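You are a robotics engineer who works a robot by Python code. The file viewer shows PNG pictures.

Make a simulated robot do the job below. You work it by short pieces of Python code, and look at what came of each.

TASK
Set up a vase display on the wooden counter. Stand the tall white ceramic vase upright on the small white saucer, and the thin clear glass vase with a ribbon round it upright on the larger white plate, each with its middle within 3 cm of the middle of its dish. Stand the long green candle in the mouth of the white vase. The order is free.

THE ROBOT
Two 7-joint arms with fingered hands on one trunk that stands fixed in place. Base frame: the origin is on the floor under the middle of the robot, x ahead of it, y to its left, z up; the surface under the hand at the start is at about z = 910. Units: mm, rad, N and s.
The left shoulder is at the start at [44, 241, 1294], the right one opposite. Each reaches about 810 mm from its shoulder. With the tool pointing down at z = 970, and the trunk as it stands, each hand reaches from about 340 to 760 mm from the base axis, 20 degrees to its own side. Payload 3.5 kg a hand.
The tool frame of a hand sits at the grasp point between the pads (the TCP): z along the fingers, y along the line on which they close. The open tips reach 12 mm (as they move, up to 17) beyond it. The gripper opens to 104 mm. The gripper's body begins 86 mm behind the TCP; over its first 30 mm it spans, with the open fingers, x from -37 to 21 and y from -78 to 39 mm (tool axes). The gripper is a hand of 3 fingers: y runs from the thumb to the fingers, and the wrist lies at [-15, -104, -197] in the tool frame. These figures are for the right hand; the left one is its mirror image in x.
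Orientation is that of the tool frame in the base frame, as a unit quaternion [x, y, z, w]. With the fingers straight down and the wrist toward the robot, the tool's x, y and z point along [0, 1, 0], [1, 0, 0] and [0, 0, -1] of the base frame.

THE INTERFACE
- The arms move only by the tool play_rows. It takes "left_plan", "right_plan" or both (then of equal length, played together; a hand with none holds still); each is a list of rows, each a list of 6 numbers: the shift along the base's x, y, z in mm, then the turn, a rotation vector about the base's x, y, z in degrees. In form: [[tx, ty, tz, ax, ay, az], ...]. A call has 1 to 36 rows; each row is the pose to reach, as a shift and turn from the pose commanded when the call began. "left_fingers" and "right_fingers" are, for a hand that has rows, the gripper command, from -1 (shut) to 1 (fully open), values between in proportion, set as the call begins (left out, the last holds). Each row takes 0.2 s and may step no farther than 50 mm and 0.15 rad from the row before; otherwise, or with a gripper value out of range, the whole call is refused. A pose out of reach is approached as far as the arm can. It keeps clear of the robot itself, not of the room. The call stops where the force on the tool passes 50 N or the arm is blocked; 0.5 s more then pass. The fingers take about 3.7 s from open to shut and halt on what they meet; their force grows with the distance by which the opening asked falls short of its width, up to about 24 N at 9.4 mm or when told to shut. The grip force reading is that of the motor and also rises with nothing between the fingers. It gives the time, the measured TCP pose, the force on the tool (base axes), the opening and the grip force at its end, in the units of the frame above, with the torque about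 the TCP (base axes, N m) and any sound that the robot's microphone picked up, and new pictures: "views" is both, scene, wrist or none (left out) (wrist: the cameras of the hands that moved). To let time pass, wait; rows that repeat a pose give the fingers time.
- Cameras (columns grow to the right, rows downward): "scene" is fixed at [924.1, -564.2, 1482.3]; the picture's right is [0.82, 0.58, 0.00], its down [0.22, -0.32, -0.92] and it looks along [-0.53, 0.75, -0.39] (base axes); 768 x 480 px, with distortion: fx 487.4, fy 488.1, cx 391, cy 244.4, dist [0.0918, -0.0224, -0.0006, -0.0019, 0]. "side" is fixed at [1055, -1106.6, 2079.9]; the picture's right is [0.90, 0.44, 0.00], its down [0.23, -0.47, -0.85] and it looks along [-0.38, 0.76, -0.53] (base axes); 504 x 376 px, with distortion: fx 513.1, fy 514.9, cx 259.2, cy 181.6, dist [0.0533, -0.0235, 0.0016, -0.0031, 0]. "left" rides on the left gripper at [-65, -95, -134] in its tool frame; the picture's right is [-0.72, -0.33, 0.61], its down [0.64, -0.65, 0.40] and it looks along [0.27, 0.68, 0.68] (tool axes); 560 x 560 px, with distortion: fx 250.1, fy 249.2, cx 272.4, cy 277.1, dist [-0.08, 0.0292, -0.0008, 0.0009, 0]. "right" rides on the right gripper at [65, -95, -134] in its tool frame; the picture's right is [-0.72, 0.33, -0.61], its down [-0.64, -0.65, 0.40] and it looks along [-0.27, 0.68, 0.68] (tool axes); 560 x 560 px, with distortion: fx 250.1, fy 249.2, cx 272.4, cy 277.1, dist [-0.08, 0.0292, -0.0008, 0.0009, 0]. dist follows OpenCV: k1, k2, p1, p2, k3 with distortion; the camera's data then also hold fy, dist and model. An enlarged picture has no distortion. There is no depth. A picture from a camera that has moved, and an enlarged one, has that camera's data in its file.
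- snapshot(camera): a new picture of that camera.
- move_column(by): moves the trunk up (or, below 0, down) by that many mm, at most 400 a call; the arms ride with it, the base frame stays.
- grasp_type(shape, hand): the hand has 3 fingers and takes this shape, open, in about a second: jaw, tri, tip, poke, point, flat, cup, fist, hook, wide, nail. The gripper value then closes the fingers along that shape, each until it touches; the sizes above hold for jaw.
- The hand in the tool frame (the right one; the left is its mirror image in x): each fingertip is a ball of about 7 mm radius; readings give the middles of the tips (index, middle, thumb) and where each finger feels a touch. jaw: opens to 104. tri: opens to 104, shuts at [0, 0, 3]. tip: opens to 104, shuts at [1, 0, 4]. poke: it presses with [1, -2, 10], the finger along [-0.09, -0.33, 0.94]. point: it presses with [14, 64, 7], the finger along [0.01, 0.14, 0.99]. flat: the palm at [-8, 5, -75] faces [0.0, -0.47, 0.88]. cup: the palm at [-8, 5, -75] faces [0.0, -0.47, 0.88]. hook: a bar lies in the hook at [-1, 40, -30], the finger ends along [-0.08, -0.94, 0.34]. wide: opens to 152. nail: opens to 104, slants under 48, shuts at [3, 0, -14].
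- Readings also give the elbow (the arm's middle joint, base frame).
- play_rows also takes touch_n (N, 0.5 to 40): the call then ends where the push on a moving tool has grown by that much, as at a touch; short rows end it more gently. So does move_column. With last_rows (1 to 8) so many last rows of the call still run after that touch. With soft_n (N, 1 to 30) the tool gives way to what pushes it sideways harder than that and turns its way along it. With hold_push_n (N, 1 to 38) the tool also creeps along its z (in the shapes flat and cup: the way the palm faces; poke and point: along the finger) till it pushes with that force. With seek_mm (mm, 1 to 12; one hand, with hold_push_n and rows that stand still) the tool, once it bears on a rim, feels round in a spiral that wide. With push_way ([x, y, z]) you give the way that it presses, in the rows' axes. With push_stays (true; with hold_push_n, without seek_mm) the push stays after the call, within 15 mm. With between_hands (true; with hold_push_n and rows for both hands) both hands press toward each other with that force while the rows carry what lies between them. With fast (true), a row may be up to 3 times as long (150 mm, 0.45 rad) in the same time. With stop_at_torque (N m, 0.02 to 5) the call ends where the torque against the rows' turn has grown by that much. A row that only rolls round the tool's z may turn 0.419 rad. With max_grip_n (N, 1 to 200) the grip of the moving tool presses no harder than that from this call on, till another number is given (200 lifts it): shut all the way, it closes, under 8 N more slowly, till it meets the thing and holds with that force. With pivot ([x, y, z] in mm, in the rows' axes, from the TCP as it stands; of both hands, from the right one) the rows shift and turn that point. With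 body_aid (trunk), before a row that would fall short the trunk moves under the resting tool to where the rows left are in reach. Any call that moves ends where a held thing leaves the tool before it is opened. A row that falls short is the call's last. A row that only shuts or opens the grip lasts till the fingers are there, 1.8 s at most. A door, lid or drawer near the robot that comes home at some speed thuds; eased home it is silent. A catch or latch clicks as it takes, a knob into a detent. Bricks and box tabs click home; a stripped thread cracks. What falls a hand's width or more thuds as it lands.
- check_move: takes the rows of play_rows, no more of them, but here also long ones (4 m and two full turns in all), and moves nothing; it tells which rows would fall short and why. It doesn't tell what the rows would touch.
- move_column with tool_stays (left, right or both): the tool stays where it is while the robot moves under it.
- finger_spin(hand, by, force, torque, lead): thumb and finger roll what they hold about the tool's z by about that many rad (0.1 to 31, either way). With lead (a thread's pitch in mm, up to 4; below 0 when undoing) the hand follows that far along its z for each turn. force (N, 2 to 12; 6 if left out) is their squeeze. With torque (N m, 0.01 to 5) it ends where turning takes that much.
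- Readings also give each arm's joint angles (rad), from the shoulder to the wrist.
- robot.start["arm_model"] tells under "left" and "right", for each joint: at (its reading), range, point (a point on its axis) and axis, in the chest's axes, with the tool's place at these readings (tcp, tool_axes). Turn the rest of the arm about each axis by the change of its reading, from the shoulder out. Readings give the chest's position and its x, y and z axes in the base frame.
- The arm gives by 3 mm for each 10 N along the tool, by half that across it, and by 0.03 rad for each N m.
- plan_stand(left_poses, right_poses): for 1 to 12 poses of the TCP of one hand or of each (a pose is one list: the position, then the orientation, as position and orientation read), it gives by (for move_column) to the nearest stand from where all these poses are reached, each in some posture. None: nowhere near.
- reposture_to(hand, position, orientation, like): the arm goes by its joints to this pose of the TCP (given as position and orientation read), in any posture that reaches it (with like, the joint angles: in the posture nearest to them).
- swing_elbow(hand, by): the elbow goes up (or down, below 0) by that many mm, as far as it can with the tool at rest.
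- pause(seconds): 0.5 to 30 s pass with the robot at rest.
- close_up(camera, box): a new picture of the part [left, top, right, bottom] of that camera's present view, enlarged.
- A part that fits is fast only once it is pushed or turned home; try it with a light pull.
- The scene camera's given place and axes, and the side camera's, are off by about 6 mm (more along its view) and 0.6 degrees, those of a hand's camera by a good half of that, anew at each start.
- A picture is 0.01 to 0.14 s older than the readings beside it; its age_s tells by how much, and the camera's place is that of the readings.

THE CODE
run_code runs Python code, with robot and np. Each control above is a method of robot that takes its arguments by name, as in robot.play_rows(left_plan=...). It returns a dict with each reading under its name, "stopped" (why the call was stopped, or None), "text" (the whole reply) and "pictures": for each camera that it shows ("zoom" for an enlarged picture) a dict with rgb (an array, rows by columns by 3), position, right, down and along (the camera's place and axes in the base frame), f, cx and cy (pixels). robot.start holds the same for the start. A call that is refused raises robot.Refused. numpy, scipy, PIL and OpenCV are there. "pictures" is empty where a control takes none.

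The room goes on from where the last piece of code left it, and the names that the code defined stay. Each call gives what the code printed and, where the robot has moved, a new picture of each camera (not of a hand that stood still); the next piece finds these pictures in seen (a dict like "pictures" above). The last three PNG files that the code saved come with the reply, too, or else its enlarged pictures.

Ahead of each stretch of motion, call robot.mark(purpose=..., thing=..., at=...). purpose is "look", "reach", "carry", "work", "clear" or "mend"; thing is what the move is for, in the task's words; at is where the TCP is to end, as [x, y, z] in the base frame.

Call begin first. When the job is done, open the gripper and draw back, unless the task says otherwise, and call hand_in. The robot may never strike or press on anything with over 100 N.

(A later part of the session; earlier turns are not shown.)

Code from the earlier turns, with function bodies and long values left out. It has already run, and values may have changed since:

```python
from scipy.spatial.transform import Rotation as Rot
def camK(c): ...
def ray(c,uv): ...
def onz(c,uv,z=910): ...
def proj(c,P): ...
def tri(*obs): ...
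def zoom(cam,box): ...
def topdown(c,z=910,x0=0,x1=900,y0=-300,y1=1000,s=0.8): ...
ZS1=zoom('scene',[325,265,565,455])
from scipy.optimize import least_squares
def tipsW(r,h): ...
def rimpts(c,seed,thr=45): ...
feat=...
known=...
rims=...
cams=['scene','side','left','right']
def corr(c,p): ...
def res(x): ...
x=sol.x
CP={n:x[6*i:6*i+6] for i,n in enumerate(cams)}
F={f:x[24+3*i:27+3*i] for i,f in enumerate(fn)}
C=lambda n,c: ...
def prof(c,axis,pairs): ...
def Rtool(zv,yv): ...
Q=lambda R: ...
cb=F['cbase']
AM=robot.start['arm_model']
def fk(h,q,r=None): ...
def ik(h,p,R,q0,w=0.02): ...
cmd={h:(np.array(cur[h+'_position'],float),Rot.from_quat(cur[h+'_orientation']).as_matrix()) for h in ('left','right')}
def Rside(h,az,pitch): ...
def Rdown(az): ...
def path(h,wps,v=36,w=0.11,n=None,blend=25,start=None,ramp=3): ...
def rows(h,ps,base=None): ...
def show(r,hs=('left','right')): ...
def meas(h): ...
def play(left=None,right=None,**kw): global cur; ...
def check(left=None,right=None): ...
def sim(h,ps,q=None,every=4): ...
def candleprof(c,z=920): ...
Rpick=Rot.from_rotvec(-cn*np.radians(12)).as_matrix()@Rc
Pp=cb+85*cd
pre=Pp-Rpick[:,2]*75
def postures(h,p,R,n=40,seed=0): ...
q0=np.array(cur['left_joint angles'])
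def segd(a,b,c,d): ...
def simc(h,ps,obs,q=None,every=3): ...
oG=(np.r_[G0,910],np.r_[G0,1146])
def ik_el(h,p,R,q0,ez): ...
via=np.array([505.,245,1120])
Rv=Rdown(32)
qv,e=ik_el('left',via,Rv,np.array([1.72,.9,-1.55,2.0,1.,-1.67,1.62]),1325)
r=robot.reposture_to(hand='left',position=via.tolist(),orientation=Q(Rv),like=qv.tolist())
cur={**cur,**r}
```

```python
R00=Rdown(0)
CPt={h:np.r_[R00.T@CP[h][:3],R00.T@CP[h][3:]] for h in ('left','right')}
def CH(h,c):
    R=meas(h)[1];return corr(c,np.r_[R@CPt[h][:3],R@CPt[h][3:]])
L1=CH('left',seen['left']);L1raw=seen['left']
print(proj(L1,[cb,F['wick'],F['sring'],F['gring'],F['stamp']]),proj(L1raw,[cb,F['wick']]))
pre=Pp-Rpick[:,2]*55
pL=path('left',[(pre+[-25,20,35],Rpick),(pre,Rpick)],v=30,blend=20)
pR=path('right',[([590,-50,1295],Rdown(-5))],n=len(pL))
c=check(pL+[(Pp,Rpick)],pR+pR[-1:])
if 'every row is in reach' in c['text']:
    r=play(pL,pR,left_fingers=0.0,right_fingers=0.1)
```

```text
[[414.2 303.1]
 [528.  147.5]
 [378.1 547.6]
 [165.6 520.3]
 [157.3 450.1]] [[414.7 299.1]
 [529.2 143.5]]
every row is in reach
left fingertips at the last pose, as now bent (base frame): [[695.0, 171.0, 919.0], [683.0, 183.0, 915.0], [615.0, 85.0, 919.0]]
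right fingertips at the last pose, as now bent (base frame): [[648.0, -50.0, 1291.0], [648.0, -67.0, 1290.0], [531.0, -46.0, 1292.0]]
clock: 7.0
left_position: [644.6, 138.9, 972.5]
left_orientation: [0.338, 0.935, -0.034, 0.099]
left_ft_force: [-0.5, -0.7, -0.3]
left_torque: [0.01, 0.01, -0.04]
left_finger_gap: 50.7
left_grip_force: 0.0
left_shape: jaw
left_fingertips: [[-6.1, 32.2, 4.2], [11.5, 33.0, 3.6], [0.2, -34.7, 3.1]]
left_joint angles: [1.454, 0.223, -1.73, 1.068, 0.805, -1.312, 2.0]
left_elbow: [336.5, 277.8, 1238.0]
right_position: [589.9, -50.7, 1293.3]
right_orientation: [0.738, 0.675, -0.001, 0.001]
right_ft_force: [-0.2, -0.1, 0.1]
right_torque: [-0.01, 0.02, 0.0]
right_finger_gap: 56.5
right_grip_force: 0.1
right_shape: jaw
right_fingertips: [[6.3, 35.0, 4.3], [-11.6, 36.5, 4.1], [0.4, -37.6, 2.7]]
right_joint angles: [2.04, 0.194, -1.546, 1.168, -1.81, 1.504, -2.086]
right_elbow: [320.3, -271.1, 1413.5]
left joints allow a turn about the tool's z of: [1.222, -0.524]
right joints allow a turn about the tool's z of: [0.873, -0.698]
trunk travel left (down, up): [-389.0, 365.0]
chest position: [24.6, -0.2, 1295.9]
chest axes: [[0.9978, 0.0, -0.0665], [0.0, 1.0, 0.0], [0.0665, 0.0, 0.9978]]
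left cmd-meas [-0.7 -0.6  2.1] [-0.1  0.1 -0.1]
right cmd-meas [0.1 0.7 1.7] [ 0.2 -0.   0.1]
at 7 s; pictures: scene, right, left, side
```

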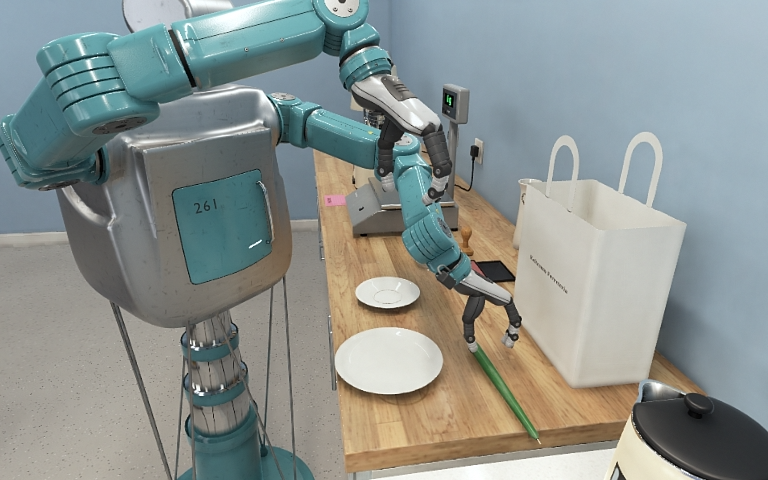

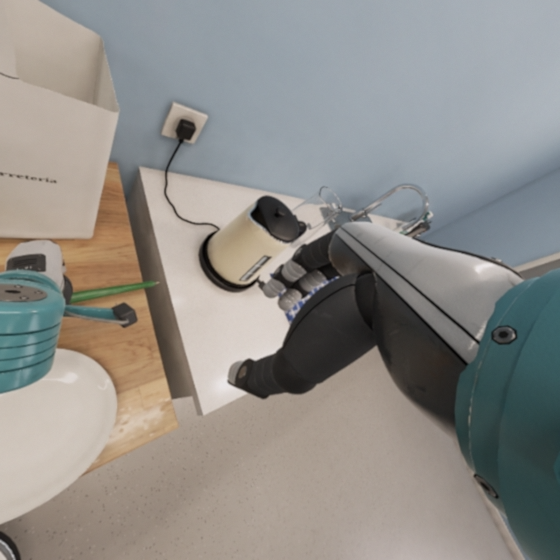

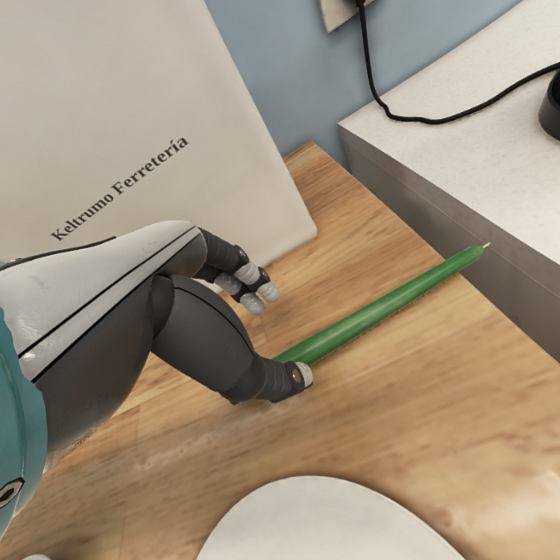

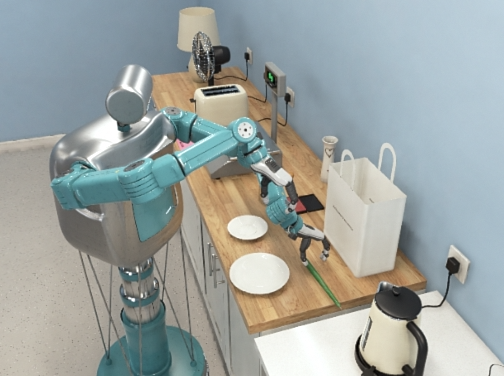

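```python
L2raw=seen['left'];RL2=meas('left')[1];RL1=Rot.from_quat([0.485,0.874,-0.001,0.001]).as_matrix()
ZL3=zoom('left',[220,200,500,420])
L1raw=dict(L1raw,Rt=RL1);L2raw=dict(L2raw,Rt=RL2)
feat['wick']+=[('left',L1raw,(528.5,148)),('left',L2raw,(489.5,243.5))]
feat['cbase']+=[('left',L1raw,(416,303))]
feat['stamp']+=[('left',L1raw,(158,450))]
feat['gring']+=[('left',L1raw,(166,522))]
feat['padA']+=[('left',L1raw,(219,455))]
feat['hF1']+=[('left',L1raw,(181,140))]
feat['hF2']+=[('left',L1raw,(239,65))]
T2=tipsW(cur,'left');print(proj(L2raw,T2))
known+=[('left',L2raw,(270,294),T2[0]),('left',L2raw,(256,307),T2[1])]
def bundle():
    global CP,F,CPt,x
    fn=list(feat)
    x0=np.concatenate([np.zeros(24)]+[tri(*[(c,uv) for _,c,uv in feat[n]])[0] for n in fn]+[[336,250,932,74],[485,48,932,99]])
    def cc(n,c,p):
        if 'Rt' in c:
            M=c['Rt']@R00.T;p=np.r_[M@p[:3],M@p[3:]]
        return corr(c,p)
    def res(x):
        cp={n:x[6*i:6*i+6] for i,n in enumerate(cams)};r=[]
        for n in cams:
            s=1 if n in('scene','side') else .55
            r+=list(cp[n][:3]/(5*s))+list(cp[n][3:]/(0.4*s))
        def e(n,c,uv,P,sg):
            o,v=ray(cc(n,c,cp[n]),uv);d=P-o
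            return list((d-v*(d@v))/sg)
        for i,f in enumerate(fn):
            for n,c,uv in feat[f]: r+=e(n,c,uv,x[24+3*i:27+3*i],3 if f.startswith('bag') else 1.3)
        for n,c,uv,P in known: r+=e(n,c,uv,P,2. if n in('scene','side') else 1.)
        for j,k in enumerate(rims):
            q=x[24+3*len(fn)+4*j:][:4]
            for n,c,pts in rims[k]:
                c2=cc(n,c,cp[n]);r+=[(np.linalg.norm(onz(c2,uv,q[2])[:2]-q[:2])-q[3])/3 for uv in pts]
        return np.array(r)
    sol=least_squares(res,x0,loss='soft_l1');x=sol.x
    CP={n:x[6*i:6*i+6] for i,n in enumerate(cams)};F={f:x[24+3*i:27+3*i] for i,f in enumerate(fn)}
    CPt={h:np.r_[R00.T@CP[h][:3],R00.T@CP[h][3:]] for h in ('left','right')}
    print(sol.cost,np.abs(sol.fun).max(),{k:v.round(2).tolist() for k,v in CP.items()},{k:v.round(1).tolist() for k,v in F.items()},x[-8:])
bundle()
cb=F['cbase'];cd=F['wick']-cb;cd/=np.linalg.norm(cd);cn=np.array([-cd[1],cd[0],0]);cn/=np.linalg.norm(cn)
candleprof(CH('left',ZL3),919.5)
```

```text
[[274.7 288.9]
 [258.2 301.7]
 [302.5 368.8]]
21.458748237040425 1.7927552852839967 {'scene': [-1.95, 2.79, -2.67, -0.34, -0.26, 0.04], 'side': [0.14, 1.26, 5.02, -0.14, 0.01, 0.03], 'left': [2.62, -2.88, -0.81, -0.2, -0.13, -0.21], 'right': [-1.31, 1.9, 4.56, 0.2, 0.05, 0.06]} {'padA': [369.0, 486.6, 926.9], 'padB': [443.5, 408.7, 925.1], 'padC': [468.8, 588.9, 917.8], 'padD': [546.3, 510.8, 918.7], 'stamp': [357.8, 598.5, 970.0], 'gtop': [319.2, 453.9, 1145.6], 'gring': [319.0, 452.7, 1027.3], 'wick': [777.5, 26.0, 915.4], 'cbase': [587.2, 184.5, 922.6], 'sring': [336.1, 249.0, 917.9], 'wtop': [477.7, 725.6, 1106.8], 'bagTFL': [595.1, 368.4, 1206.1], 'bagTBL': [693.5, 465.6, 1206.3], 'bagTFR': [779.0, 182.2, 1202.0], 'hF1': [657.8, 302.7, 1205.7], 'hF2': [714.6, 245.1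, 1205.6]} [335.7 249.8 931.4  74.  484.9  47.2 931.8  99. ]
70 w 21.8 mid 2.2 | 100 w 19.9 mid 1.8 | 130 w 18.0 mid 1.4 | 160 w 16.0 mid 1.0 | 190 w 14.3 mid 0.5 | 210 w 13.4 mid -0.1 | 225 w 12.9 mid -0.2 | 232 w 12.1 mid -0.2 | -6.089097125134648 238.97589603752488
at 7 s; pictures: 045_zoom.png
```

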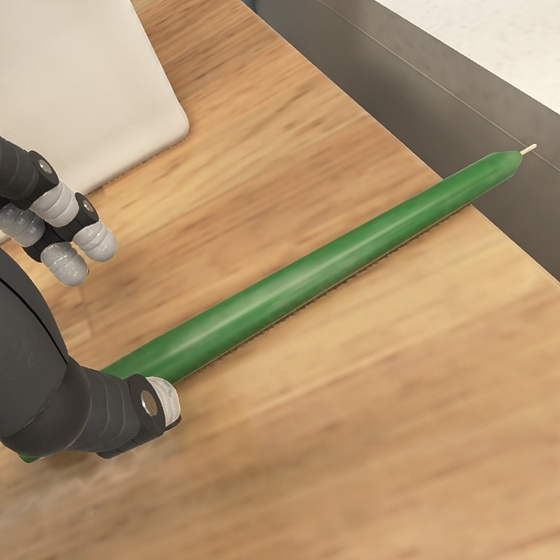

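```python
Pg=cb+88*cd+1.0*cn;Pg[2]=925.0
r=play(path('left',[(Pg,Rpick)],v=16,ramp=2))
print(tipsW(cur,'left'))
if not r['stopped'] and abs(r['left_ft_force'][2])<6:
    r=play([cmd['left']],left_fingers=-1,max_grip_n=14)
```

```text
clock: 8.5
left_position: [655.5, 129.3, 924.2]
left_orientation: [0.338, 0.935, -0.034, 0.099]
left_ft_force: [0.5, 0.3, -0.4]
left_torque: [0.02, 0.03, 0.03]
left_finger_gap: 50.7
left_grip_force: 0.1
left_shape: jaw
left_fingertips: [[-6.1, 32.2, 4.2], [11.5, 33.0, 3.6], [0.2, -34.7, 3.1]]
left_joint angles: [1.374, 0.101, -1.766, 0.824, 0.798, -1.182, 1.97]
left_elbow: [334.1, 242.7, 1209.2]
right_position: [589.4, -50.5, 1293.5]
right_orientation: [0.738, 0.675, -0.001, 0.002]
right_ft_force: [0.1, -0.1, 0.2]
right_torque: [0.0, 0.03, -0.03]
right_finger_gap: 56.5
right_grip_force: 0.1
right_shape: jaw
right_fingertips: [[6.3, 35.0, 4.3], [-11.6, 36.5, 4.1], [0.4, -37.6, 2.7]]
right_joint angles: [2.046, 0.192, -1.545, 1.168, -1.81, 1.508, -2.086]
right_elbow: [319.3, -271.2, 1412.6]
left joints allow a turn about the tool's z of: [1.222, -0.175]
trunk travel left (down, up): [-389.0, 365.0]
chest position: [25.0, -0.4, 1294.0]
chest axes: [[0.9977, 0.0, -0.0676], [0.0, 1.0, 0.0001], [0.0676, -0.0001, 0.9977]]
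left cmd-meas [-0.1 -0.3  0.8] [-0.1  0.1 -0.1]
[[681.3 149.7 921.5]
 [668.5 161.4 918.4]
 [633.7 102.3 921. ]]
clock: 10.6
left_position: [655.5, 129.1, 924.5]
left_orientation: [0.338, 0.935, -0.035, 0.099]
left_ft_force: [0.9, 0.1, -0.3]
left_mean force: [-0.06, -0.22, 0.08]
left_torque: [-0.02, -0.02, -0.02]
left_finger_gap: 14.8
left_grip_force: 13.5
left_shape: jaw
left_fingertips: [[-5.7, 13.0, 3.7], [11.1, 14.2, 4.8], [0.2, -14.9, 3.3]]
left_touch: [[-5.2, 8.6, 4.6], [11.5, 9.2, 3.7], [0.3, -9.7, 3.7]]
left_joint angles: [1.375, 0.103, -1.766, 0.827, 0.798, -1.182, 1.974]
left_elbow: [334.1, 242.7, 1209.2]
right_position: [589.4, -50.4, 1293.5]
right_orientation: [0.738, 0.675, 0.0, 0.002]
right_ft_force: [0.8, 0.9, 0.1]
right_mean force: [0.06, -0.16, 0.03]
right_torque: [0.01, -0.02, 0.01]
right_finger_gap: 56.5
right_grip_force: 0.1
right_shape: jaw
right_fingertips: [[6.3, 35.0, 4.3], [-11.6, 36.5, 4.1], [0.4, -37.6, 2.7]]
right_joint angles: [2.046, 0.192, -1.545, 1.168, -1.81, 1.508, -2.086]
right_elbow: [319.3, -271.2, 1412.6]
left joints allow a turn about the tool's z of: [1.222, -0.175]
trunk travel left (down, up): [-389.0, 365.0]
chest position: [25.0, -0.3, 1294.0]
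chest axes: [[0.9977, 0.0, -0.0676], [0.0, 1.0, 0.0], [0.0676, 0.0, 0.9977]]
left cmd-meas [-0.1 -0.1  0.5] [-0.   0.1 -0.1]
at 11 s; pictures: scene, left, side
```

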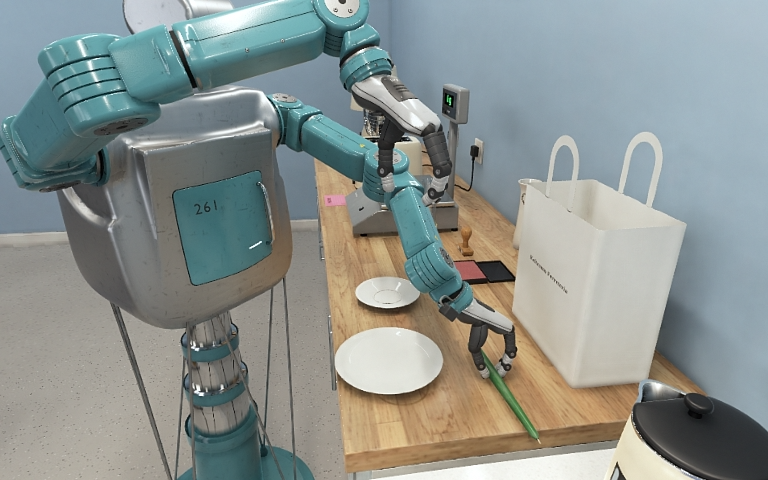

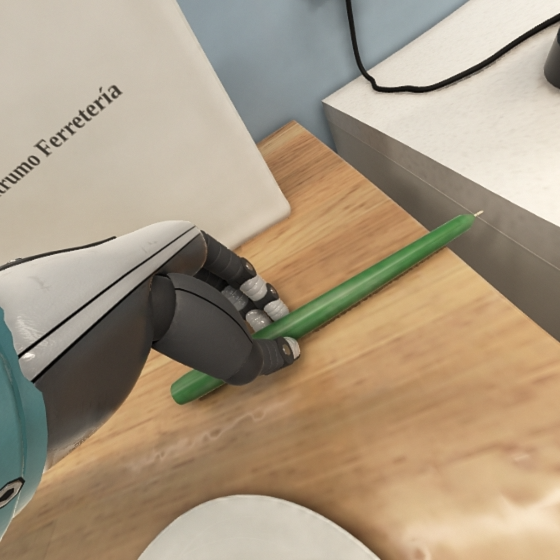

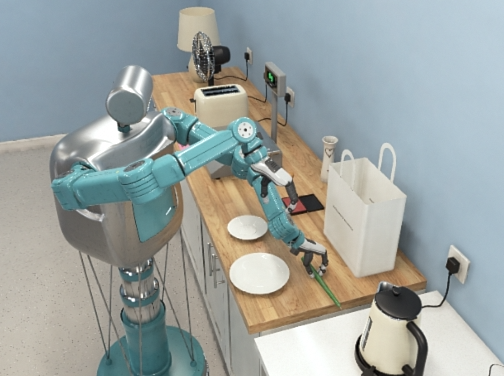

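```python
pm,Rm=meas('left')
axT=Rm.T@cd;ptT=Rm.T@(cb+88*cd-pm);ptT[1]=-0.4
print(axT.round(3).tolist(),ptT)
pit=-np.degrees(np.arctan2(axT[2],-axT[0]));print(pit)
HO=np.array([589.5,-53,1080])
for az in (-60,-45,-30,-15):
    Rh=Rside('left',az,pit);Ph=HO-Rh@ptT
    pL=path('left',[(Pg+[0,0,55],Rpick),(Ph,Rh)],v=28,w=0.1,blend=15)
    print(az,len(pL),robot.check_move(left_plan=rows('left',pL))['text'].split('\n')[0][:250])
    simc('left',pL,[oG],every=7)
```

```text
[-0.972, -0.001, 0.237] [ 0.9 -0.4  4.4]
-13.70943113816839
-60 22 left hand would fall short: row 21, 22 (row 21: the arm would meet the robot's body; short by 7.0 mm and 0.052 rad; another posture of the arm reaches the last pose; with body_aid the robot looks for a place from which the rows are in reach)
6 [ 641.6   92.7 1000.4] e0 elb [ 331.  319. 1232.] wr [ 493.  101. 1167.] [1.44, 0.36, -1.69, 1.37, 0.63, -1.18, 2.3] [[160, 160, 394]]
13 [ 613.6   19.3 1041.6] e0 elb [ 295.  353. 1164.] wr [ 419.  109. 1107.] [1.16, 0.48, -1.55, 1.64, -0.14, -0.92, 2.92] [[106, 106, 359]]
20 [ 588.3  -47.2 1078.9] e0 elb [ 135.  143. 1020.] wr [ 403.   64. 1021.] [0.29, -0.31, -0.22, 1.39, -1.26, 0.14, 2.75] [[349, 351, 399]]
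21 [ 587.6  -48.9 1079.8] e0 elb [ 133.  133. 1023.] wr [ 403.   62. 1019.] [0.28, -0.35, -0.17, 1.37, -1.25, 0.19, 2.69] [[353, 358, 401]]
-45 21 left hand would fall short: row 19, 20, 21 (row 19: the arm would meet the robot's body; short by 8.0 mm and 0.052 rad; the last pose is in reach with the trunk moved by -50.0 mm; with body_aid the robot looks for a place from which the rows are in r
6 [ 640.3   89.6 1002. ] e0 elb [ 332.  314. 1230.] wr [ 484.   89. 1162.] [1.44, 0.34, -1.71, 1.39, 0.57, -1.23, 2.39] [[164, 164, 400]]
13 [ 610.2   11.7 1045.6] e0 elb [ 296.  323. 1144.] wr [ 399.   68. 1093.] [1.1, 0.37, -1.54, 1.62, -0.29, -1.17, 3.0] [[133, 133, 394]]
20 [ 586.6  -49.6 1079.8] e18 elb [ 122.  134. 1020.] wr [ 375.   18. 1042.] [0.25, -0.32, -0.39, 1.46, -1.57, -0.27, 3.0] [[356, 373, 440]]
-30 22 left hand would fall short: row 19, 20, 21, 22 (row 19: joint 7 at its end (1 is at the shoulder); short by 6.0 mm and 0.035 rad; the last pose is in reach with the trunk moved by -100.0 mm; with body_aid the robot looks for a place from which the ro
6 [ 641.3   92.6 1000.2] e0 elb [ 335.  302. 1231.] wr [ 486.   77. 1160.] [1.45, 0.3, -1.73, 1.35, 0.57, -1.29, 2.41] [[175, 175, 412]]
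13 [ 612.6   18.5 1041.5] e0 elb [ 309.  294. 1153.] wr [ 396.   35. 1096.] [1.16, 0.27, -1.61, 1.57, -0.21, -1.4, 3.0] [[160, 160, 426]]
20 [ 586.5  -48.7 1078.9] e26 elb [ 139.  133. 1025.] wr [ 363.  -33. 1053.] [0.32, -0.31, -0.59, 1.39, -1.57, -0.73, 3.0] [[352, 369, 489]]
21 [ 585.8  -50.4 1079.8] e29 elb [ 138.  132. 1026.] wr [ 362.  -34. 1055.] [0.32, -0.31, -0.59, 1.39, -1.57, -0.73, 3.0] [[352, 370, 490]]
-15 22 left hand would fall short: row 19, 20, 21, 22 (row 19: joint 7 at its end (1 is at the shoulder); short by 15.0 mm and 0.105 rad; another posture of the arm reaches the last pose; with body_aid the robot looks for a place from which the rows are in 
6 [ 641.1   92.  1000.4] e0 elb [ 337.  292. 1231.] wr [ 483.   65. 1156.] [1.45, 0.26, -1.74, 1.34, 0.55, -1.35, 2.45] [[184, 184, 422]]
13 [ 612.2   17.6 1041.6] e0 elb [ 309.  256. 1146.] wr [ 395.   -4. 1090.] [1.13, 0.15, -1.6, 1.45, -0.24, -1.58, 3.0] [[198, 198, 464]]
20 [ 586.   -49.7 1078.9] e37 elb [ 164.  116. 1043.] wr [ 361.  -82. 1063.] [0.43, -0.36, -0.72, 1.23, -1.57, -1.11, 3.0] [[351, 372, 537]]
21 [ 585.3  -51.5 1079.8] e40 elb [ 164.  115. 1044.] wr [ 360.  -83. 1064.] [0.43, -0.36, -0.72, 1.24, -1.57, -1.12, 3.0] [[351, 373, 539]]
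at 11 s; pictures: scene, side
```

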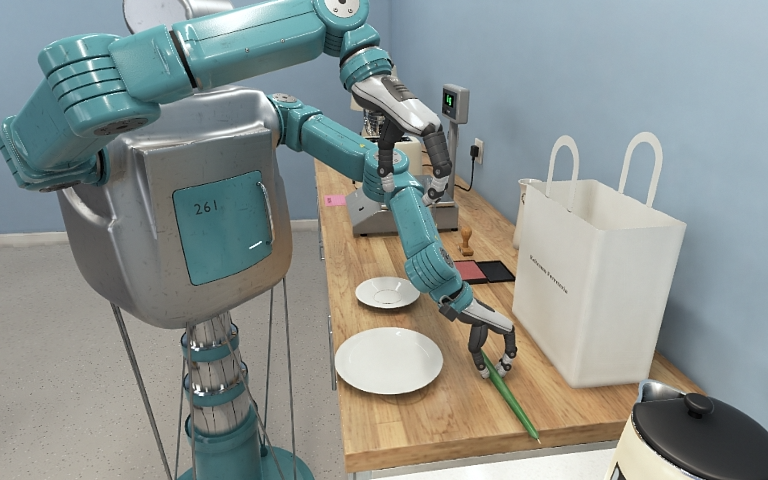

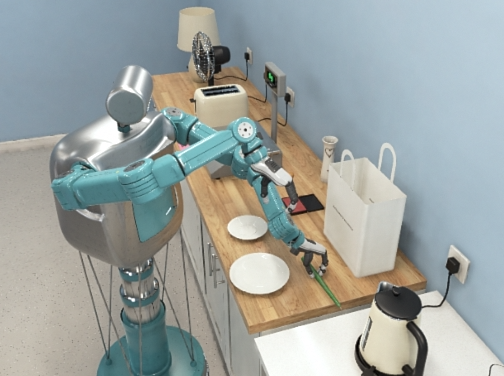

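```python
def plan_ho(T,az,lean,back=50):
    Rh=Rside('left',az,pit+lean);u=Rh@axT
    Ph=np.array(T,float)-u*(212-88+back)-Rh@ptT
    return path('left',[(Pg+[0,0,55],Rpick),(Ph,Rh)],v=28,w=0.1,blend=15),u
for T in ([590,-50,1293],[600,0,1293]):
  for az in (-75,-60,-45):
    for lean in (0,15,30):
        pL,u=plan_ho(T,az,lean)
        t=robot.check_move(left_plan=rows('left',pL+[(pL[-1][0]+u*48,pL[-1][1])]))['text'].split('\n')[0][:130]
        q=np.array(cur['left_joint angles']);mc=1e9
        for p,R in pL:
            q,e=ik('left',p,R,q);pts=fk('left',q)[2];mc=min(mc,segd(pts[3],pts[5],*oG))
        print(T,az,lean,t,'|',q.round(2).tolist(),pts[3].round(),round(mc))
```

```text
[590, -50, 1293] -75 0 every row is in reach | [0.55, 0.12, -0.64, 1.42, -0.74, 0.04, 2.84] [ 205.  260. 1036.] 89
[590, -50, 1293] -75 15 every row is in reach | [0.84, 0.54, -1.07, 1.69, -0.3, -0.3, 2.76] [ 244.  374. 1108.] 77
[590, -50, 1293] -75 30 every row is in reach | [1.18, 0.77, -1.34, 1.88, 0.17, -0.49, 2.5] [ 259.  430. 1193.] 79
[590, -50, 1293] -60 0 every row is in reach | [0.42, -0.04, -0.56, 1.5, -1.17, -0.2, 3.0] [ 170.  214. 1018.] 103
[590, -50, 1293] -60 15 every row is in reach | [0.89, 0.51, -1.25, 1.84, -0.54, -0.8, 3.0] [ 254.  363. 1111.] 85
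[590, -50, 1293] -60 30 every row is in reach | [1.25, 0.7, -1.5, 2.08, -0.09, -1.0, 2.84] [ 277.  412. 1199.] 81
[590, -50, 1293] -45 0 left hand would fall short: row 20, 21 (row 20: joint 7 at its end (1 is at the shoulder); short by 3.0 mm and 0.017 rad; another  | [0.27, -0.33, -0.4, 1.5, -1.57, -0.29, 3.0] [ 129.  132. 1022.] 127
[590, -50, 1293] -45 15 every row is in reach | [0.9, 0.36, -1.35, 1.86, -0.62, -1.24, 3.0] [ 266.  320. 1102.] 114
[590, -50, 1293] -45 30 every row is in reach | [1.34, 0.49, -1.65, 2.12, -0.12, -1.52, 3.0] [ 311.  357. 1207.] 115
[600, 0, 1293] -75 0 every row is in reach | [0.57, 0.25, -0.63, 1.43, -0.51, 0.09, 2.72] [ 208.  298. 1044.] 79
[600, 0, 1293] -75 15 every row is in reach | [0.81, 0.64, -0.99, 1.68, -0.17, -0.18, 2.66] [ 230.  401. 1114.] 75
[600, 0, 1293] -75 30 every row is in reach | [1.18, 0.88, -1.33, 1.85, 0.29, -0.35, 2.41] [ 239.  455. 1204.] 80
[600, 0, 1293] -60 0 every row is in reach | [0.43, 0.1, -0.55, 1.55, -1.05, -0.17, 3.0] [ 175.  255. 1019.] 86
[600, 0, 1293] -60 15 every row is in reach | [0.84, 0.63, -1.16, 1.86, -0.52, -0.68, 3.0] [ 234.  396. 1114.] 75
[600, 0, 1293] -60 30 every row is in reach | [1.22, 0.84, -1.45, 2.08, -0.07, -0.86, 2.82] [ 249.  447. 1205.] 89
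[600, 0, 1293] -45 0 every row is in reach | [0.31, -0.16, -0.42, 1.55, -1.4, -0.31, 3.0] [ 141.  181. 1012.] 104
[600, 0, 1293] -45 15 every row is in reach | [0.86, 0.5, -1.27, 1.92, -0.6, -1.14, 3.0] [ 248.  361. 1103.] 87
[600, 0, 1293] -45 30 every row is in reach | [1.32, 0.66, -1.62, 2.18, -0.13, -1.4, 2.99] [ 287.  404. 1211.] 89
at 11 s; pictures: scene, side
```

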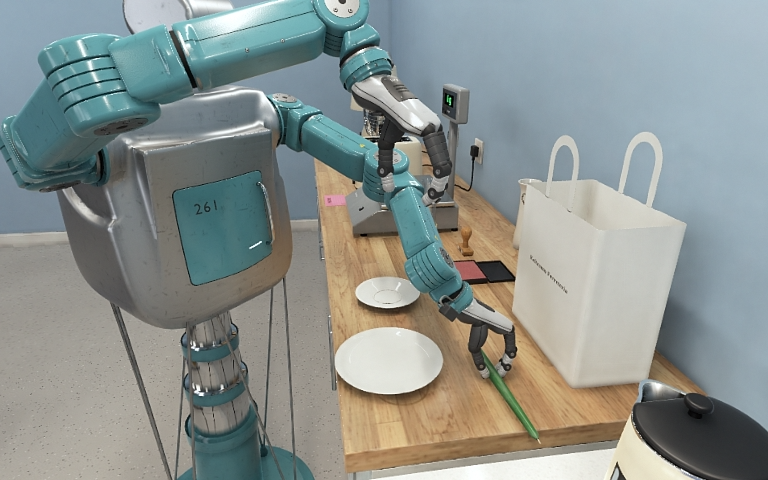

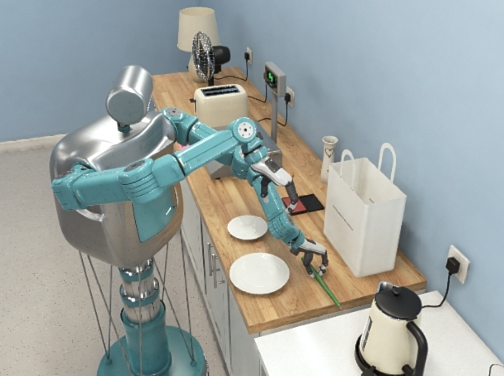

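```python
def worst(h,p,R,obs):
    sh=fk(h,cur[h+'_joint angles'])[2][1];w=p+R@[15 if h=='left' else -15,-104,-197]
    d=np.linalg.norm(w-sh);a=(w-sh)/d;l=(303**2-280**2+d*d)/(2*d);rr=np.sqrt(max(303**2-l*l,0))
    e1=np.cross(a,[0,0,1]);e1/=np.linalg.norm(e1);e2=np.cross(a,e1);m=1e9
    for t in np.linspace(0,2*np.pi,36,endpoint=False):
        e=sh+a*l+rr*(np.cos(t)*e1+np.sin(t)*e2);m=min(m,segd(sh,e,*obs),segd(e,w,*obs))
    return m
def align(a,b):
    v=np.cross(a,b);s=np.linalg.norm(v)
    return np.eye(3) if s<1e-9 else Rot.from_rotvec(v/s*np.arctan2(s,np.dot(a,b))).as_matrix()
for Ph in ([650,-20,1100],[670,0,1130],[650,-45,1130]):
  for az in (-60,-48):
    for lean in (0,12,24):
        Rh=Rside('left',az,pit+lean);u=Rh@axT;Ph=np.array(Ph,float)
        pL=path('left',[(Pg+[0,0,50],Rpick),(Ph,Rh)],v=28,w=0.1,blend=15)
        T=Ph+Rh@ptT+u*124;Rr=align([0,0,1],u)@Rdown(-5)
        t=robot.check_move(left_plan=rows('left',pL))['text'].split('\n')[0][:110]
        t2=robot.check_move(right_plan=rows('right',[(T+u*50,Rr),(T,Rr)]))['text'].split('\n')[0][:90]
        print(Ph,az,lean,round(min(worst('left',p,R,oG) for p,R in pL)),t,'|',T,t2)
```

```text
[ 650.  -20. 1100.] -60 0 108 every row is in reach | [ 651.8  -24.1 1224.2] every row is in reach
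[ 650.  -20. 1100.] -60 12 113 every row is in reach | [ 664.7  -46.4 1220.5] right hand would fall short: row 1 (row 1: the arm is stretched; short by 4.0 mm and 0.017
[ 650.  -20. 1100.] -60 24 121 every row is in reach | [ 676.9  -67.5 1211.6] right hand would fall short: row 1, 2 (row 1: the arm is stretched; short by 24.0 mm and 0
[ 650.  -20. 1100.] -48 0 122 left hand would fall short: row 19, 20, 21 (row 19: joint 7 at its end (1 is at the shoulder); short by 4.0 mm | [ 652.6  -23.7 1224.2] every row is in reach
[ 650.  -20. 1100.] -48 12 129 every row is in reach | [ 669.8  -42.8 1220.5] right hand would fall short: row 1 (row 1: the arm is stretched; short by 21.0 mm and 0.05
[ 650.  -20. 1100.] -48 24 138 every row is in reach | [ 686.2  -60.9 1211.6] right hand would fall short: row 1, 2 (row 1: the arm is stretched; short by 50.0 mm and 0
[ 670.    0. 1130.] -60 0 105 every row is in reach | [ 671.8   -4.1 1254.2] right hand would fall short: row 1, 2 (row 1: the arm is stretched; short by 25.0 mm and 0
[ 670.    0. 1130.] -60 12 110 every row is in reach | [ 684.7  -26.4 1250.5] right hand would fall short: row 1, 2 (row 1: the arm is stretched; short by 34.0 mm and 0
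[ 670.    0. 1130.] -60 24 116 every row is in reach | [ 696.9  -47.5 1241.6] right hand would fall short: row 1, 2 (row 1: the arm is stretched; short by 50.0 mm and 0
[ 670.    0. 1130.] -48 0 118 left hand would fall short: row 20, 21 (row 20: joint 7 at its end (1 is at the shoulder); short by 3.0 mm and | [ 672.6   -3.7 1254.2] right hand would fall short: row 1, 2 (row 1: the arm is stretched; short by 26.0 mm and 0
[ 670.    0. 1130.] -48 12 124 every row is in reach | [ 689.8  -22.8 1250.5] right hand would fall short: row 1, 2 (row 1: the arm is stretched; short by 49.0 mm and 0
[ 670.    0. 1130.] -48 24 133 every row is in reach | [ 706.2  -40.9 1241.6] right hand would fall short: row 1, 2 (row 1: the arm is stretched; short by 71.0 mm and 0
[ 650.  -45. 1130.] -60 0 117 every row is in reach | [ 651.8  -49.1 1254.2] every row is in reach
[ 650.  -45. 1130.] -60 12 124 every row is in reach | [ 664.7  -71.4 1250.5] right hand would fall short: row 1 (row 1: the arm is stretched; short by 9.0 mm and 0.017
[ 650.  -45. 1130.] -60 24 133 every row is in reach | [ 676.9  -92.5 1241.6] right hand would fall short: row 1, 2 (row 1: the arm is stretched; short by 29.0 mm and 0
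[ 650.  -45. 1130.] -48 0 132 left hand would fall short: row 20, 21 (row 20: joint 7 at its end (1 is at the shoulder); short by 6.0 mm and | [ 652.6  -48.7 1254.2] every row is in reach
[ 650.  -45. 1130.] -48 12 139 every row is in reach | [ 669.8  -67.8 1250.5] right hand would fall short: row 1, 2 (row 1: the arm is stretched; short by 24.0 mm and 0
[ 650.  -45. 1130.] -48 24 150 every row is in reach | [ 686.2  -85.9 1241.6] right hand would fall short: row 1, 2 (row 1: the arm is stretched; short by 54.0 mm and 0
at 11 s; pictures: scene, side
```

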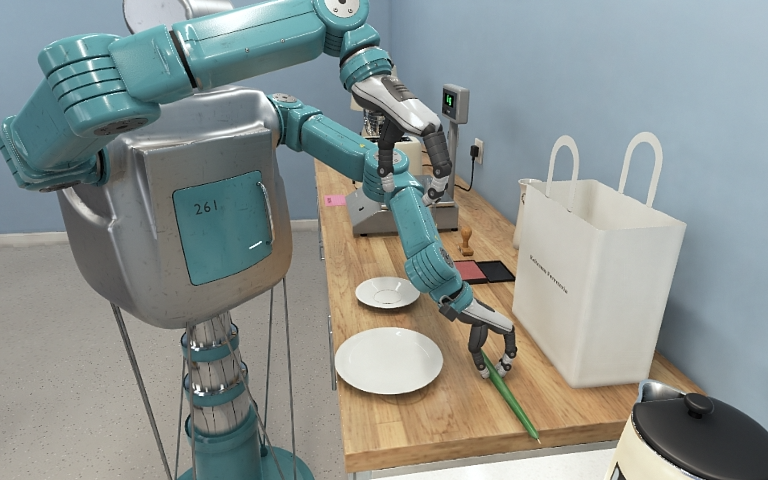

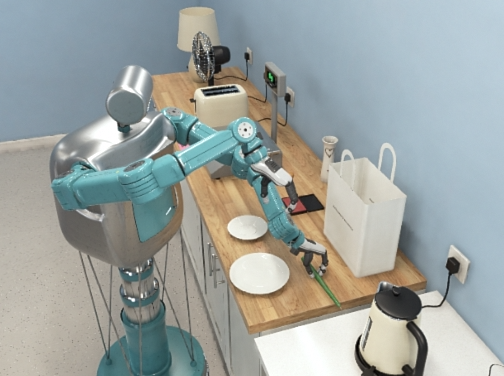

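```python
Rh=Rside('left',-50,pit+12);u=Rh@axT;Ph=np.array([620.,-45,1110])
pL=path('left',[(Pg+[0,0,50],Rpick),(Ph,Rh)],v=28,w=0.1,blend=15)
T=Ph+Rh@ptT+u*124;Rr=align([0,0,1],u)@Rdown(-5)
pR=path('right',[(T+u*65,Rr)],n=12);pR+=pR[-1:]*(len(pL)-12)
wc=min(worst('left',p,R,oG) for p,R in pL);print(wc,T)
c=check(pL+pL[-1:],pR+[(T,Rr)])
if 'every row is in reach' in c['text'] and wc>115:
    robot.mark(purpose='carry',thing='long green candle',at=Ph.tolist())
    r=play(pL,pR)
```

```text
129.6766508955316 [ 639.   -68.4 1230.5]
every row is in reach
left fingertips at the last pose, as now bent (base frame): [[633.0, -40.0, 1116.0], [634.0, -39.0, 1099.0], [611.0, -57.0, 1110.0]]
right fingertips at the last pose, as now bent (base frame): [[674.0, -65.0, 1221.0], [673.0, -82.0, 1219.0], [602.0, -66.0, 1232.0]]
clock: 11.9
left_position: [653.9, 119.5, 982.1]
left_orientation: [0.34, 0.929, -0.051, 0.133]
left_ft_force: [0.1, -0.1, 0.3]
left_torque: [-0.07, 0.0, 0.0]
left_finger_gap: 2.7
left_grip_force: 0.1
left_shape: jaw
left_fingertips: [[-5.6, 8.1, 4.3], [11.3, 8.5, 4.9], [0.0, -9.1, 3.4]]
left_joint angles: [1.48, 0.215, -1.749, 1.082, 0.808, -1.262, 2.063]
left_elbow: [341.8, 275.6, 1238.7]
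right_position: [605.8, -58.1, 1294.8]
right_orientation: [0.738, 0.675, 0.002, -0.029]
right_ft_force: [-0.8, -0.7, -0.2]
right_torque: [0.01, 0.0, 0.03]
right_finger_gap: 56.5
right_grip_force: 0.0
right_shape: jaw
right_fingertips: [[6.3, 35.0, 4.3], [-11.6, 36.5, 4.1], [0.4, -37.6, 2.7]]
right_joint angles: [2.025, 0.178, -1.524, 1.038, -1.775, 1.482, -2.175]
right_elbow: [321.3, -264.3, 1406.8]
left joints allow a turn about the tool's z of: [1.571, -0.524]
right joints allow a turn about the tool's z of: [0.698, -0.698]
trunk travel left (down, up): [-388.0, 366.0]
chest position: [25.0, -0.5, 1293.8]
chest axes: [[0.9977, 0.0, -0.0677], [0.0, 1.0, 0.0002], [0.0677, -0.0002, 0.9977]]
stopped in row 5 (left hand): the held thing left the tool; the commanded pose is now the measured one
left cmd-meas [0. 0. 0.] [0. 0. 0.]
right cmd-meas [0. 0. 0.] [0. 0. 0.]
at 12 s; pictures: scene, right, left, side
```

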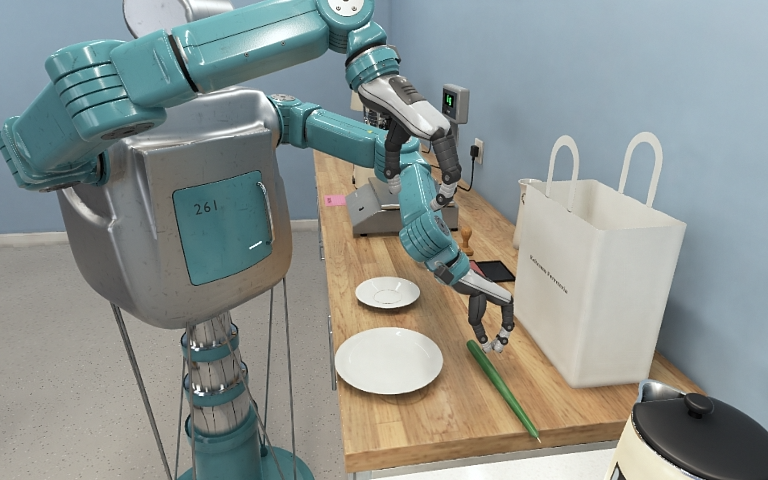

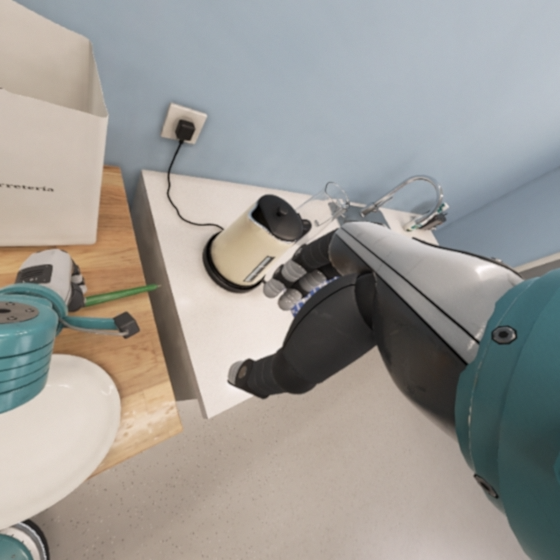

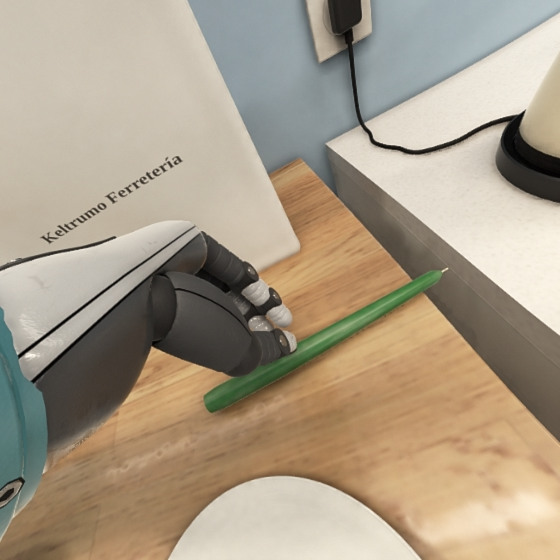

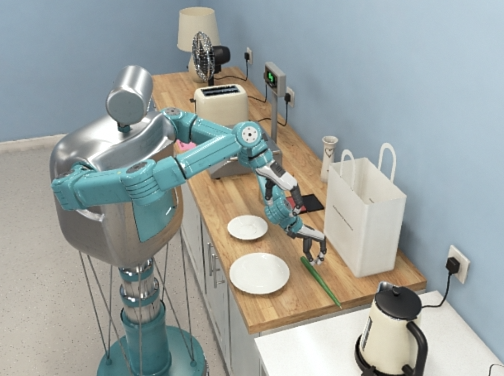

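```python
ZL4=zoom('left',[180,220,470,430])
candleprof(CH('left',ZL4),919.5)
ZS3=zoom('scene',[440,300,560,450]);candleprof(C('scene',ZS3),919.5);candleprof(C('scene',ZS1),919.5)
for s in (93,):
  for t in (0,3,6,9):
    R_=Rot.from_rotvec(-cn*np.radians(t)).as_matrix()@Rtool([0,0,-1],cn);p=cb+s*cd;p[2]=915
    print(s,t,robot.check_move(left_plan=rows('left',path('left',[(p,R_)])))['text'].split('\n')[0][:200])
```

```text
15 w 21.7 mid 0.4 | 40 w 16.9 mid -1.9 | 70 w 15.6 mid -2.3 | 100 w 19.8 mid 0.7 | 130 w 17.9 mid 0.7 | 160 w 15.8 mid 0.9 | 190 w 14.0 mid 0.8 | 210 w 13.1 mid 0.7 | 225 w 12.9 mid 0.8 | 232 w 11.5 mid 1.1 | -10.085202646079884 237.31176234252268
15 w 22.5 mid 0.7 | 40 w 22.5 mid 0.7 | 70 w 22.0 mid 0.5 | 100 w 20.7 mid 0.4 | 130 w 18.8 mid 0.3 | 160 w 16.9 mid 0.2 | 190 w 15.4 mid -0.0 | 210 w 14.4 mid -0.1 | 225 w 13.7 mid -0.2 | 232 w 12.8 mid -0.4 | -20.198923544640646 240.21670432777225
15 w 22.1 mid 2.9 | 40 w 22.3 mid 2.3 | 70 w 22.0 mid 1.6 | 100 w 20.5 mid 1.0 | 130 w 19.1 mid 0.4 | 160 w 16.7 mid -0.1 | 190 w 15.4 mid -0.8 | 210 w 14.2 mid -1.2 | 225 w 13.8 mid -1.6 | 232 w 13.1 mid -1.9 | -18.530806185711075 242.01142592779004
93 0 left hand would fall short: row 5, 6 (row 5: the arm is stretched; short by 7.0 mm and 0.035 rad; the last pose is in reach with the trunk moved by -150.0 mm; with body_aid the robot looks for a place
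93 3 left hand would fall short: row 6 (row 6: the arm is stretched; short by 3.0 mm and 0.017 rad; the last pose is in reach with the trunk moved by -100.0 mm; with body_aid the robot looks for a place fr
93 6 every row is in reach
93 9 every row is in reach
at 12 s; pictures: scene, side, 113_zoom.png, 114_zoom.png
```

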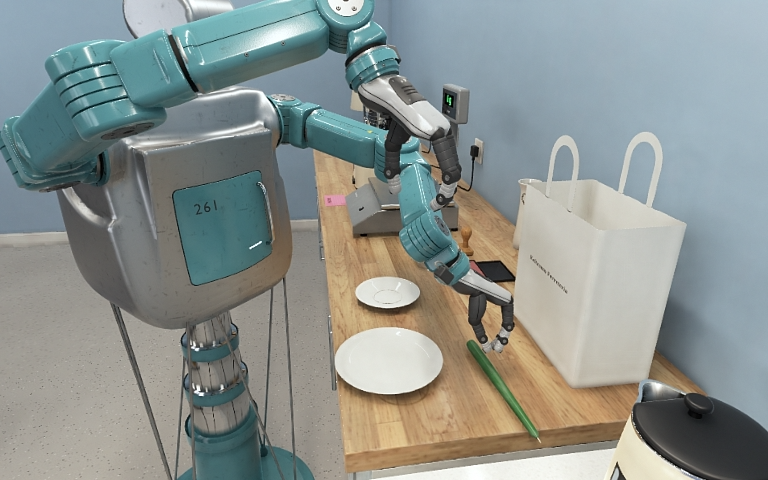

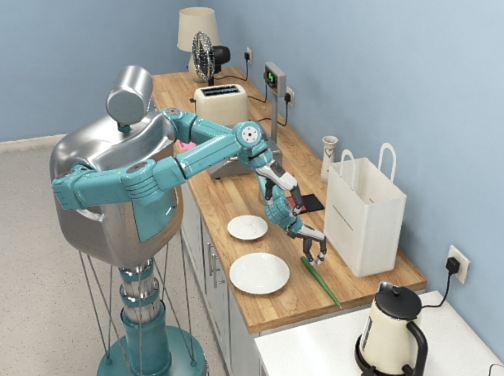

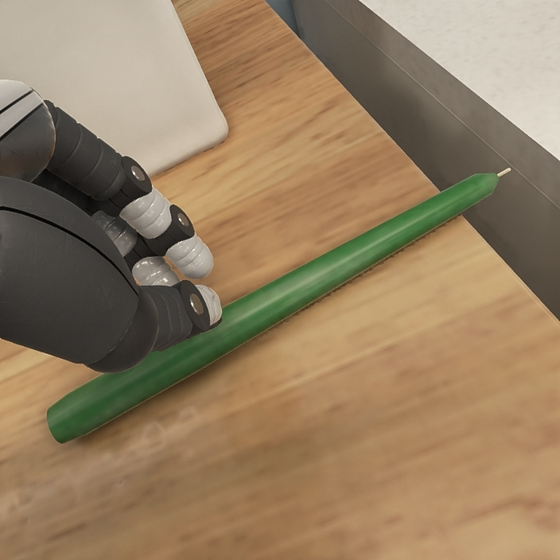

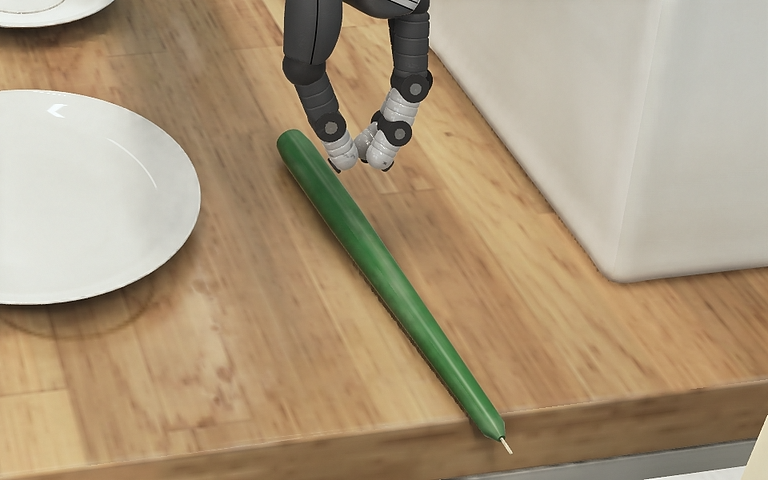

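```python
Rp2=Rot.from_rotvec(-cn*np.radians(7)).as_matrix()@Rtool([0,0,-1],cn)
cb=cb-1.7*cd
Pg=cb+92*cd+0.6*cn;Pg[2]=921
robot.mark(purpose='mend',thing='long green candle',at=Pg.round().tolist())
pL=path('left',[(Pg+[0,0,28],Rp2)],n=6,ramp=2)+[(Pg+[0,0,dz],Rp2) for dz in (21,14,8)]
r=play(pL,left_fingers=-0.25)
if not r['stopped']:
    r=play([(Pg+[0,0,dz],Rp2) for dz in np.arange(6.5,-7,-1.5)],touch_n=2)
    print(tipsW(cur,'left'))
```

```text
clock: 14.1
left_position: [658.2, 126.2, 931.3]
left_orientation: [0.34, 0.938, -0.021, 0.06]
left_ft_force: [0.0, -0.5, -1.0]
left_torque: [0.0, -0.02, 0.02]
left_finger_gap: 39.7
left_grip_force: 0.0
left_shape: jaw
left_fingertips: [[-5.8, 26.4, 3.4], [10.3, 26.9, 4.0], [-0.5, -28.4, 2.6]]
left_joint angles: [1.381, 0.007, -1.752, 0.653, 0.857, -1.21, 1.829]
left_elbow: [336.2, 211.6, 1211.6]
right_position: [606.0, -58.1, 1294.7]
right_orientation: [0.738, 0.674, 0.003, -0.028]
right_ft_force: [0.0, -0.6, -0.2]
right_torque: [-0.01, 0.0, 0.03]
right_finger_gap: 56.5
right_grip_force: 0.0
right_shape: jaw
right_fingertips: [[6.3, 35.0, 4.3], [-11.6, 36.5, 4.1], [0.4, -37.6, 2.7]]
right_joint angles: [2.025, 0.178, -1.524, 1.04, -1.775, 1.482, -2.173]
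right_elbow: [321.3, -264.3, 1406.8]
left joints allow a turn about the tool's z of: [1.222, 0.0]
trunk travel left (down, up): [-388.0, 366.0]
chest position: [25.2, -0.4, 1293.8]
chest axes: [[0.9977, 0.0, -0.0678], [0.0, 1.0, 0.0001], [0.0678, -0.0001, 0.9977]]
left cmd-meas [-1.2  1.  -2.3] [0.1 0.3 0.1]
clock: 16.1
left_position: [656.1, 127.2, 922.9]
left_orientation: [0.34, 0.938, -0.02, 0.06]
left_ft_force: [0.3, -0.3, 1.8]
left_torque: [0.01, -0.02, 0.01]
left_finger_gap: 39.3
left_grip_force: 0.1
left_shape: jaw
left_fingertips: [[-5.8, 26.4, 3.4], [10.9, 26.2, 4.7], [-0.5, -28.4, 2.6]]
left_touch: [-, [14.6, 25.4, 11.5], -]
left_joint angles: [1.363, -0.007, -1.751, 0.62, 0.848, -1.192, 1.824]
left_elbow: [331.2, 210.0, 1206.1]
right_position: [605.6, -58.0, 1294.8]
right_orientation: [0.738, 0.674, 0.003, -0.028]
right_ft_force: [-0.3, -0.9, 0.0]
right_torque: [0.02, -0.01, 0.03]
right_finger_gap: 56.5
right_grip_force: 0.0
right_shape: jaw
right_fingertips: [[6.3, 35.0, 4.3], [-11.6, 36.5, 4.1], [0.4, -37.6, 2.7]]
right_joint angles: [2.025, 0.178, -1.524, 1.04, -1.775, 1.482, -2.173]
right_elbow: [321.3, -264.3, 1406.8]
left joints allow a turn about the tool's z of: [1.222, 0.0]
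trunk travel left (down, up): [-389.0, 366.0]
chest position: [24.8, -0.4, 1293.8]
chest axes: [[0.9977, 0.0, -0.0674], [0.0, 1.0, 0.0], [0.0674, 0.0, 0.9977]]
stopped in row 7 (left hand): the force on the tool changed by as much as was asked; the commanded pose now lies on the row's line, as far along as the tool got
left cmd-meas [0. 0. 0.] [0. 0. 0.]
[[677.8 143.5 920.3]
 [665.  153.9 916.9]
 [638.5 104.9 920.3]]
at 16 s; pictures: scene, left, side
```

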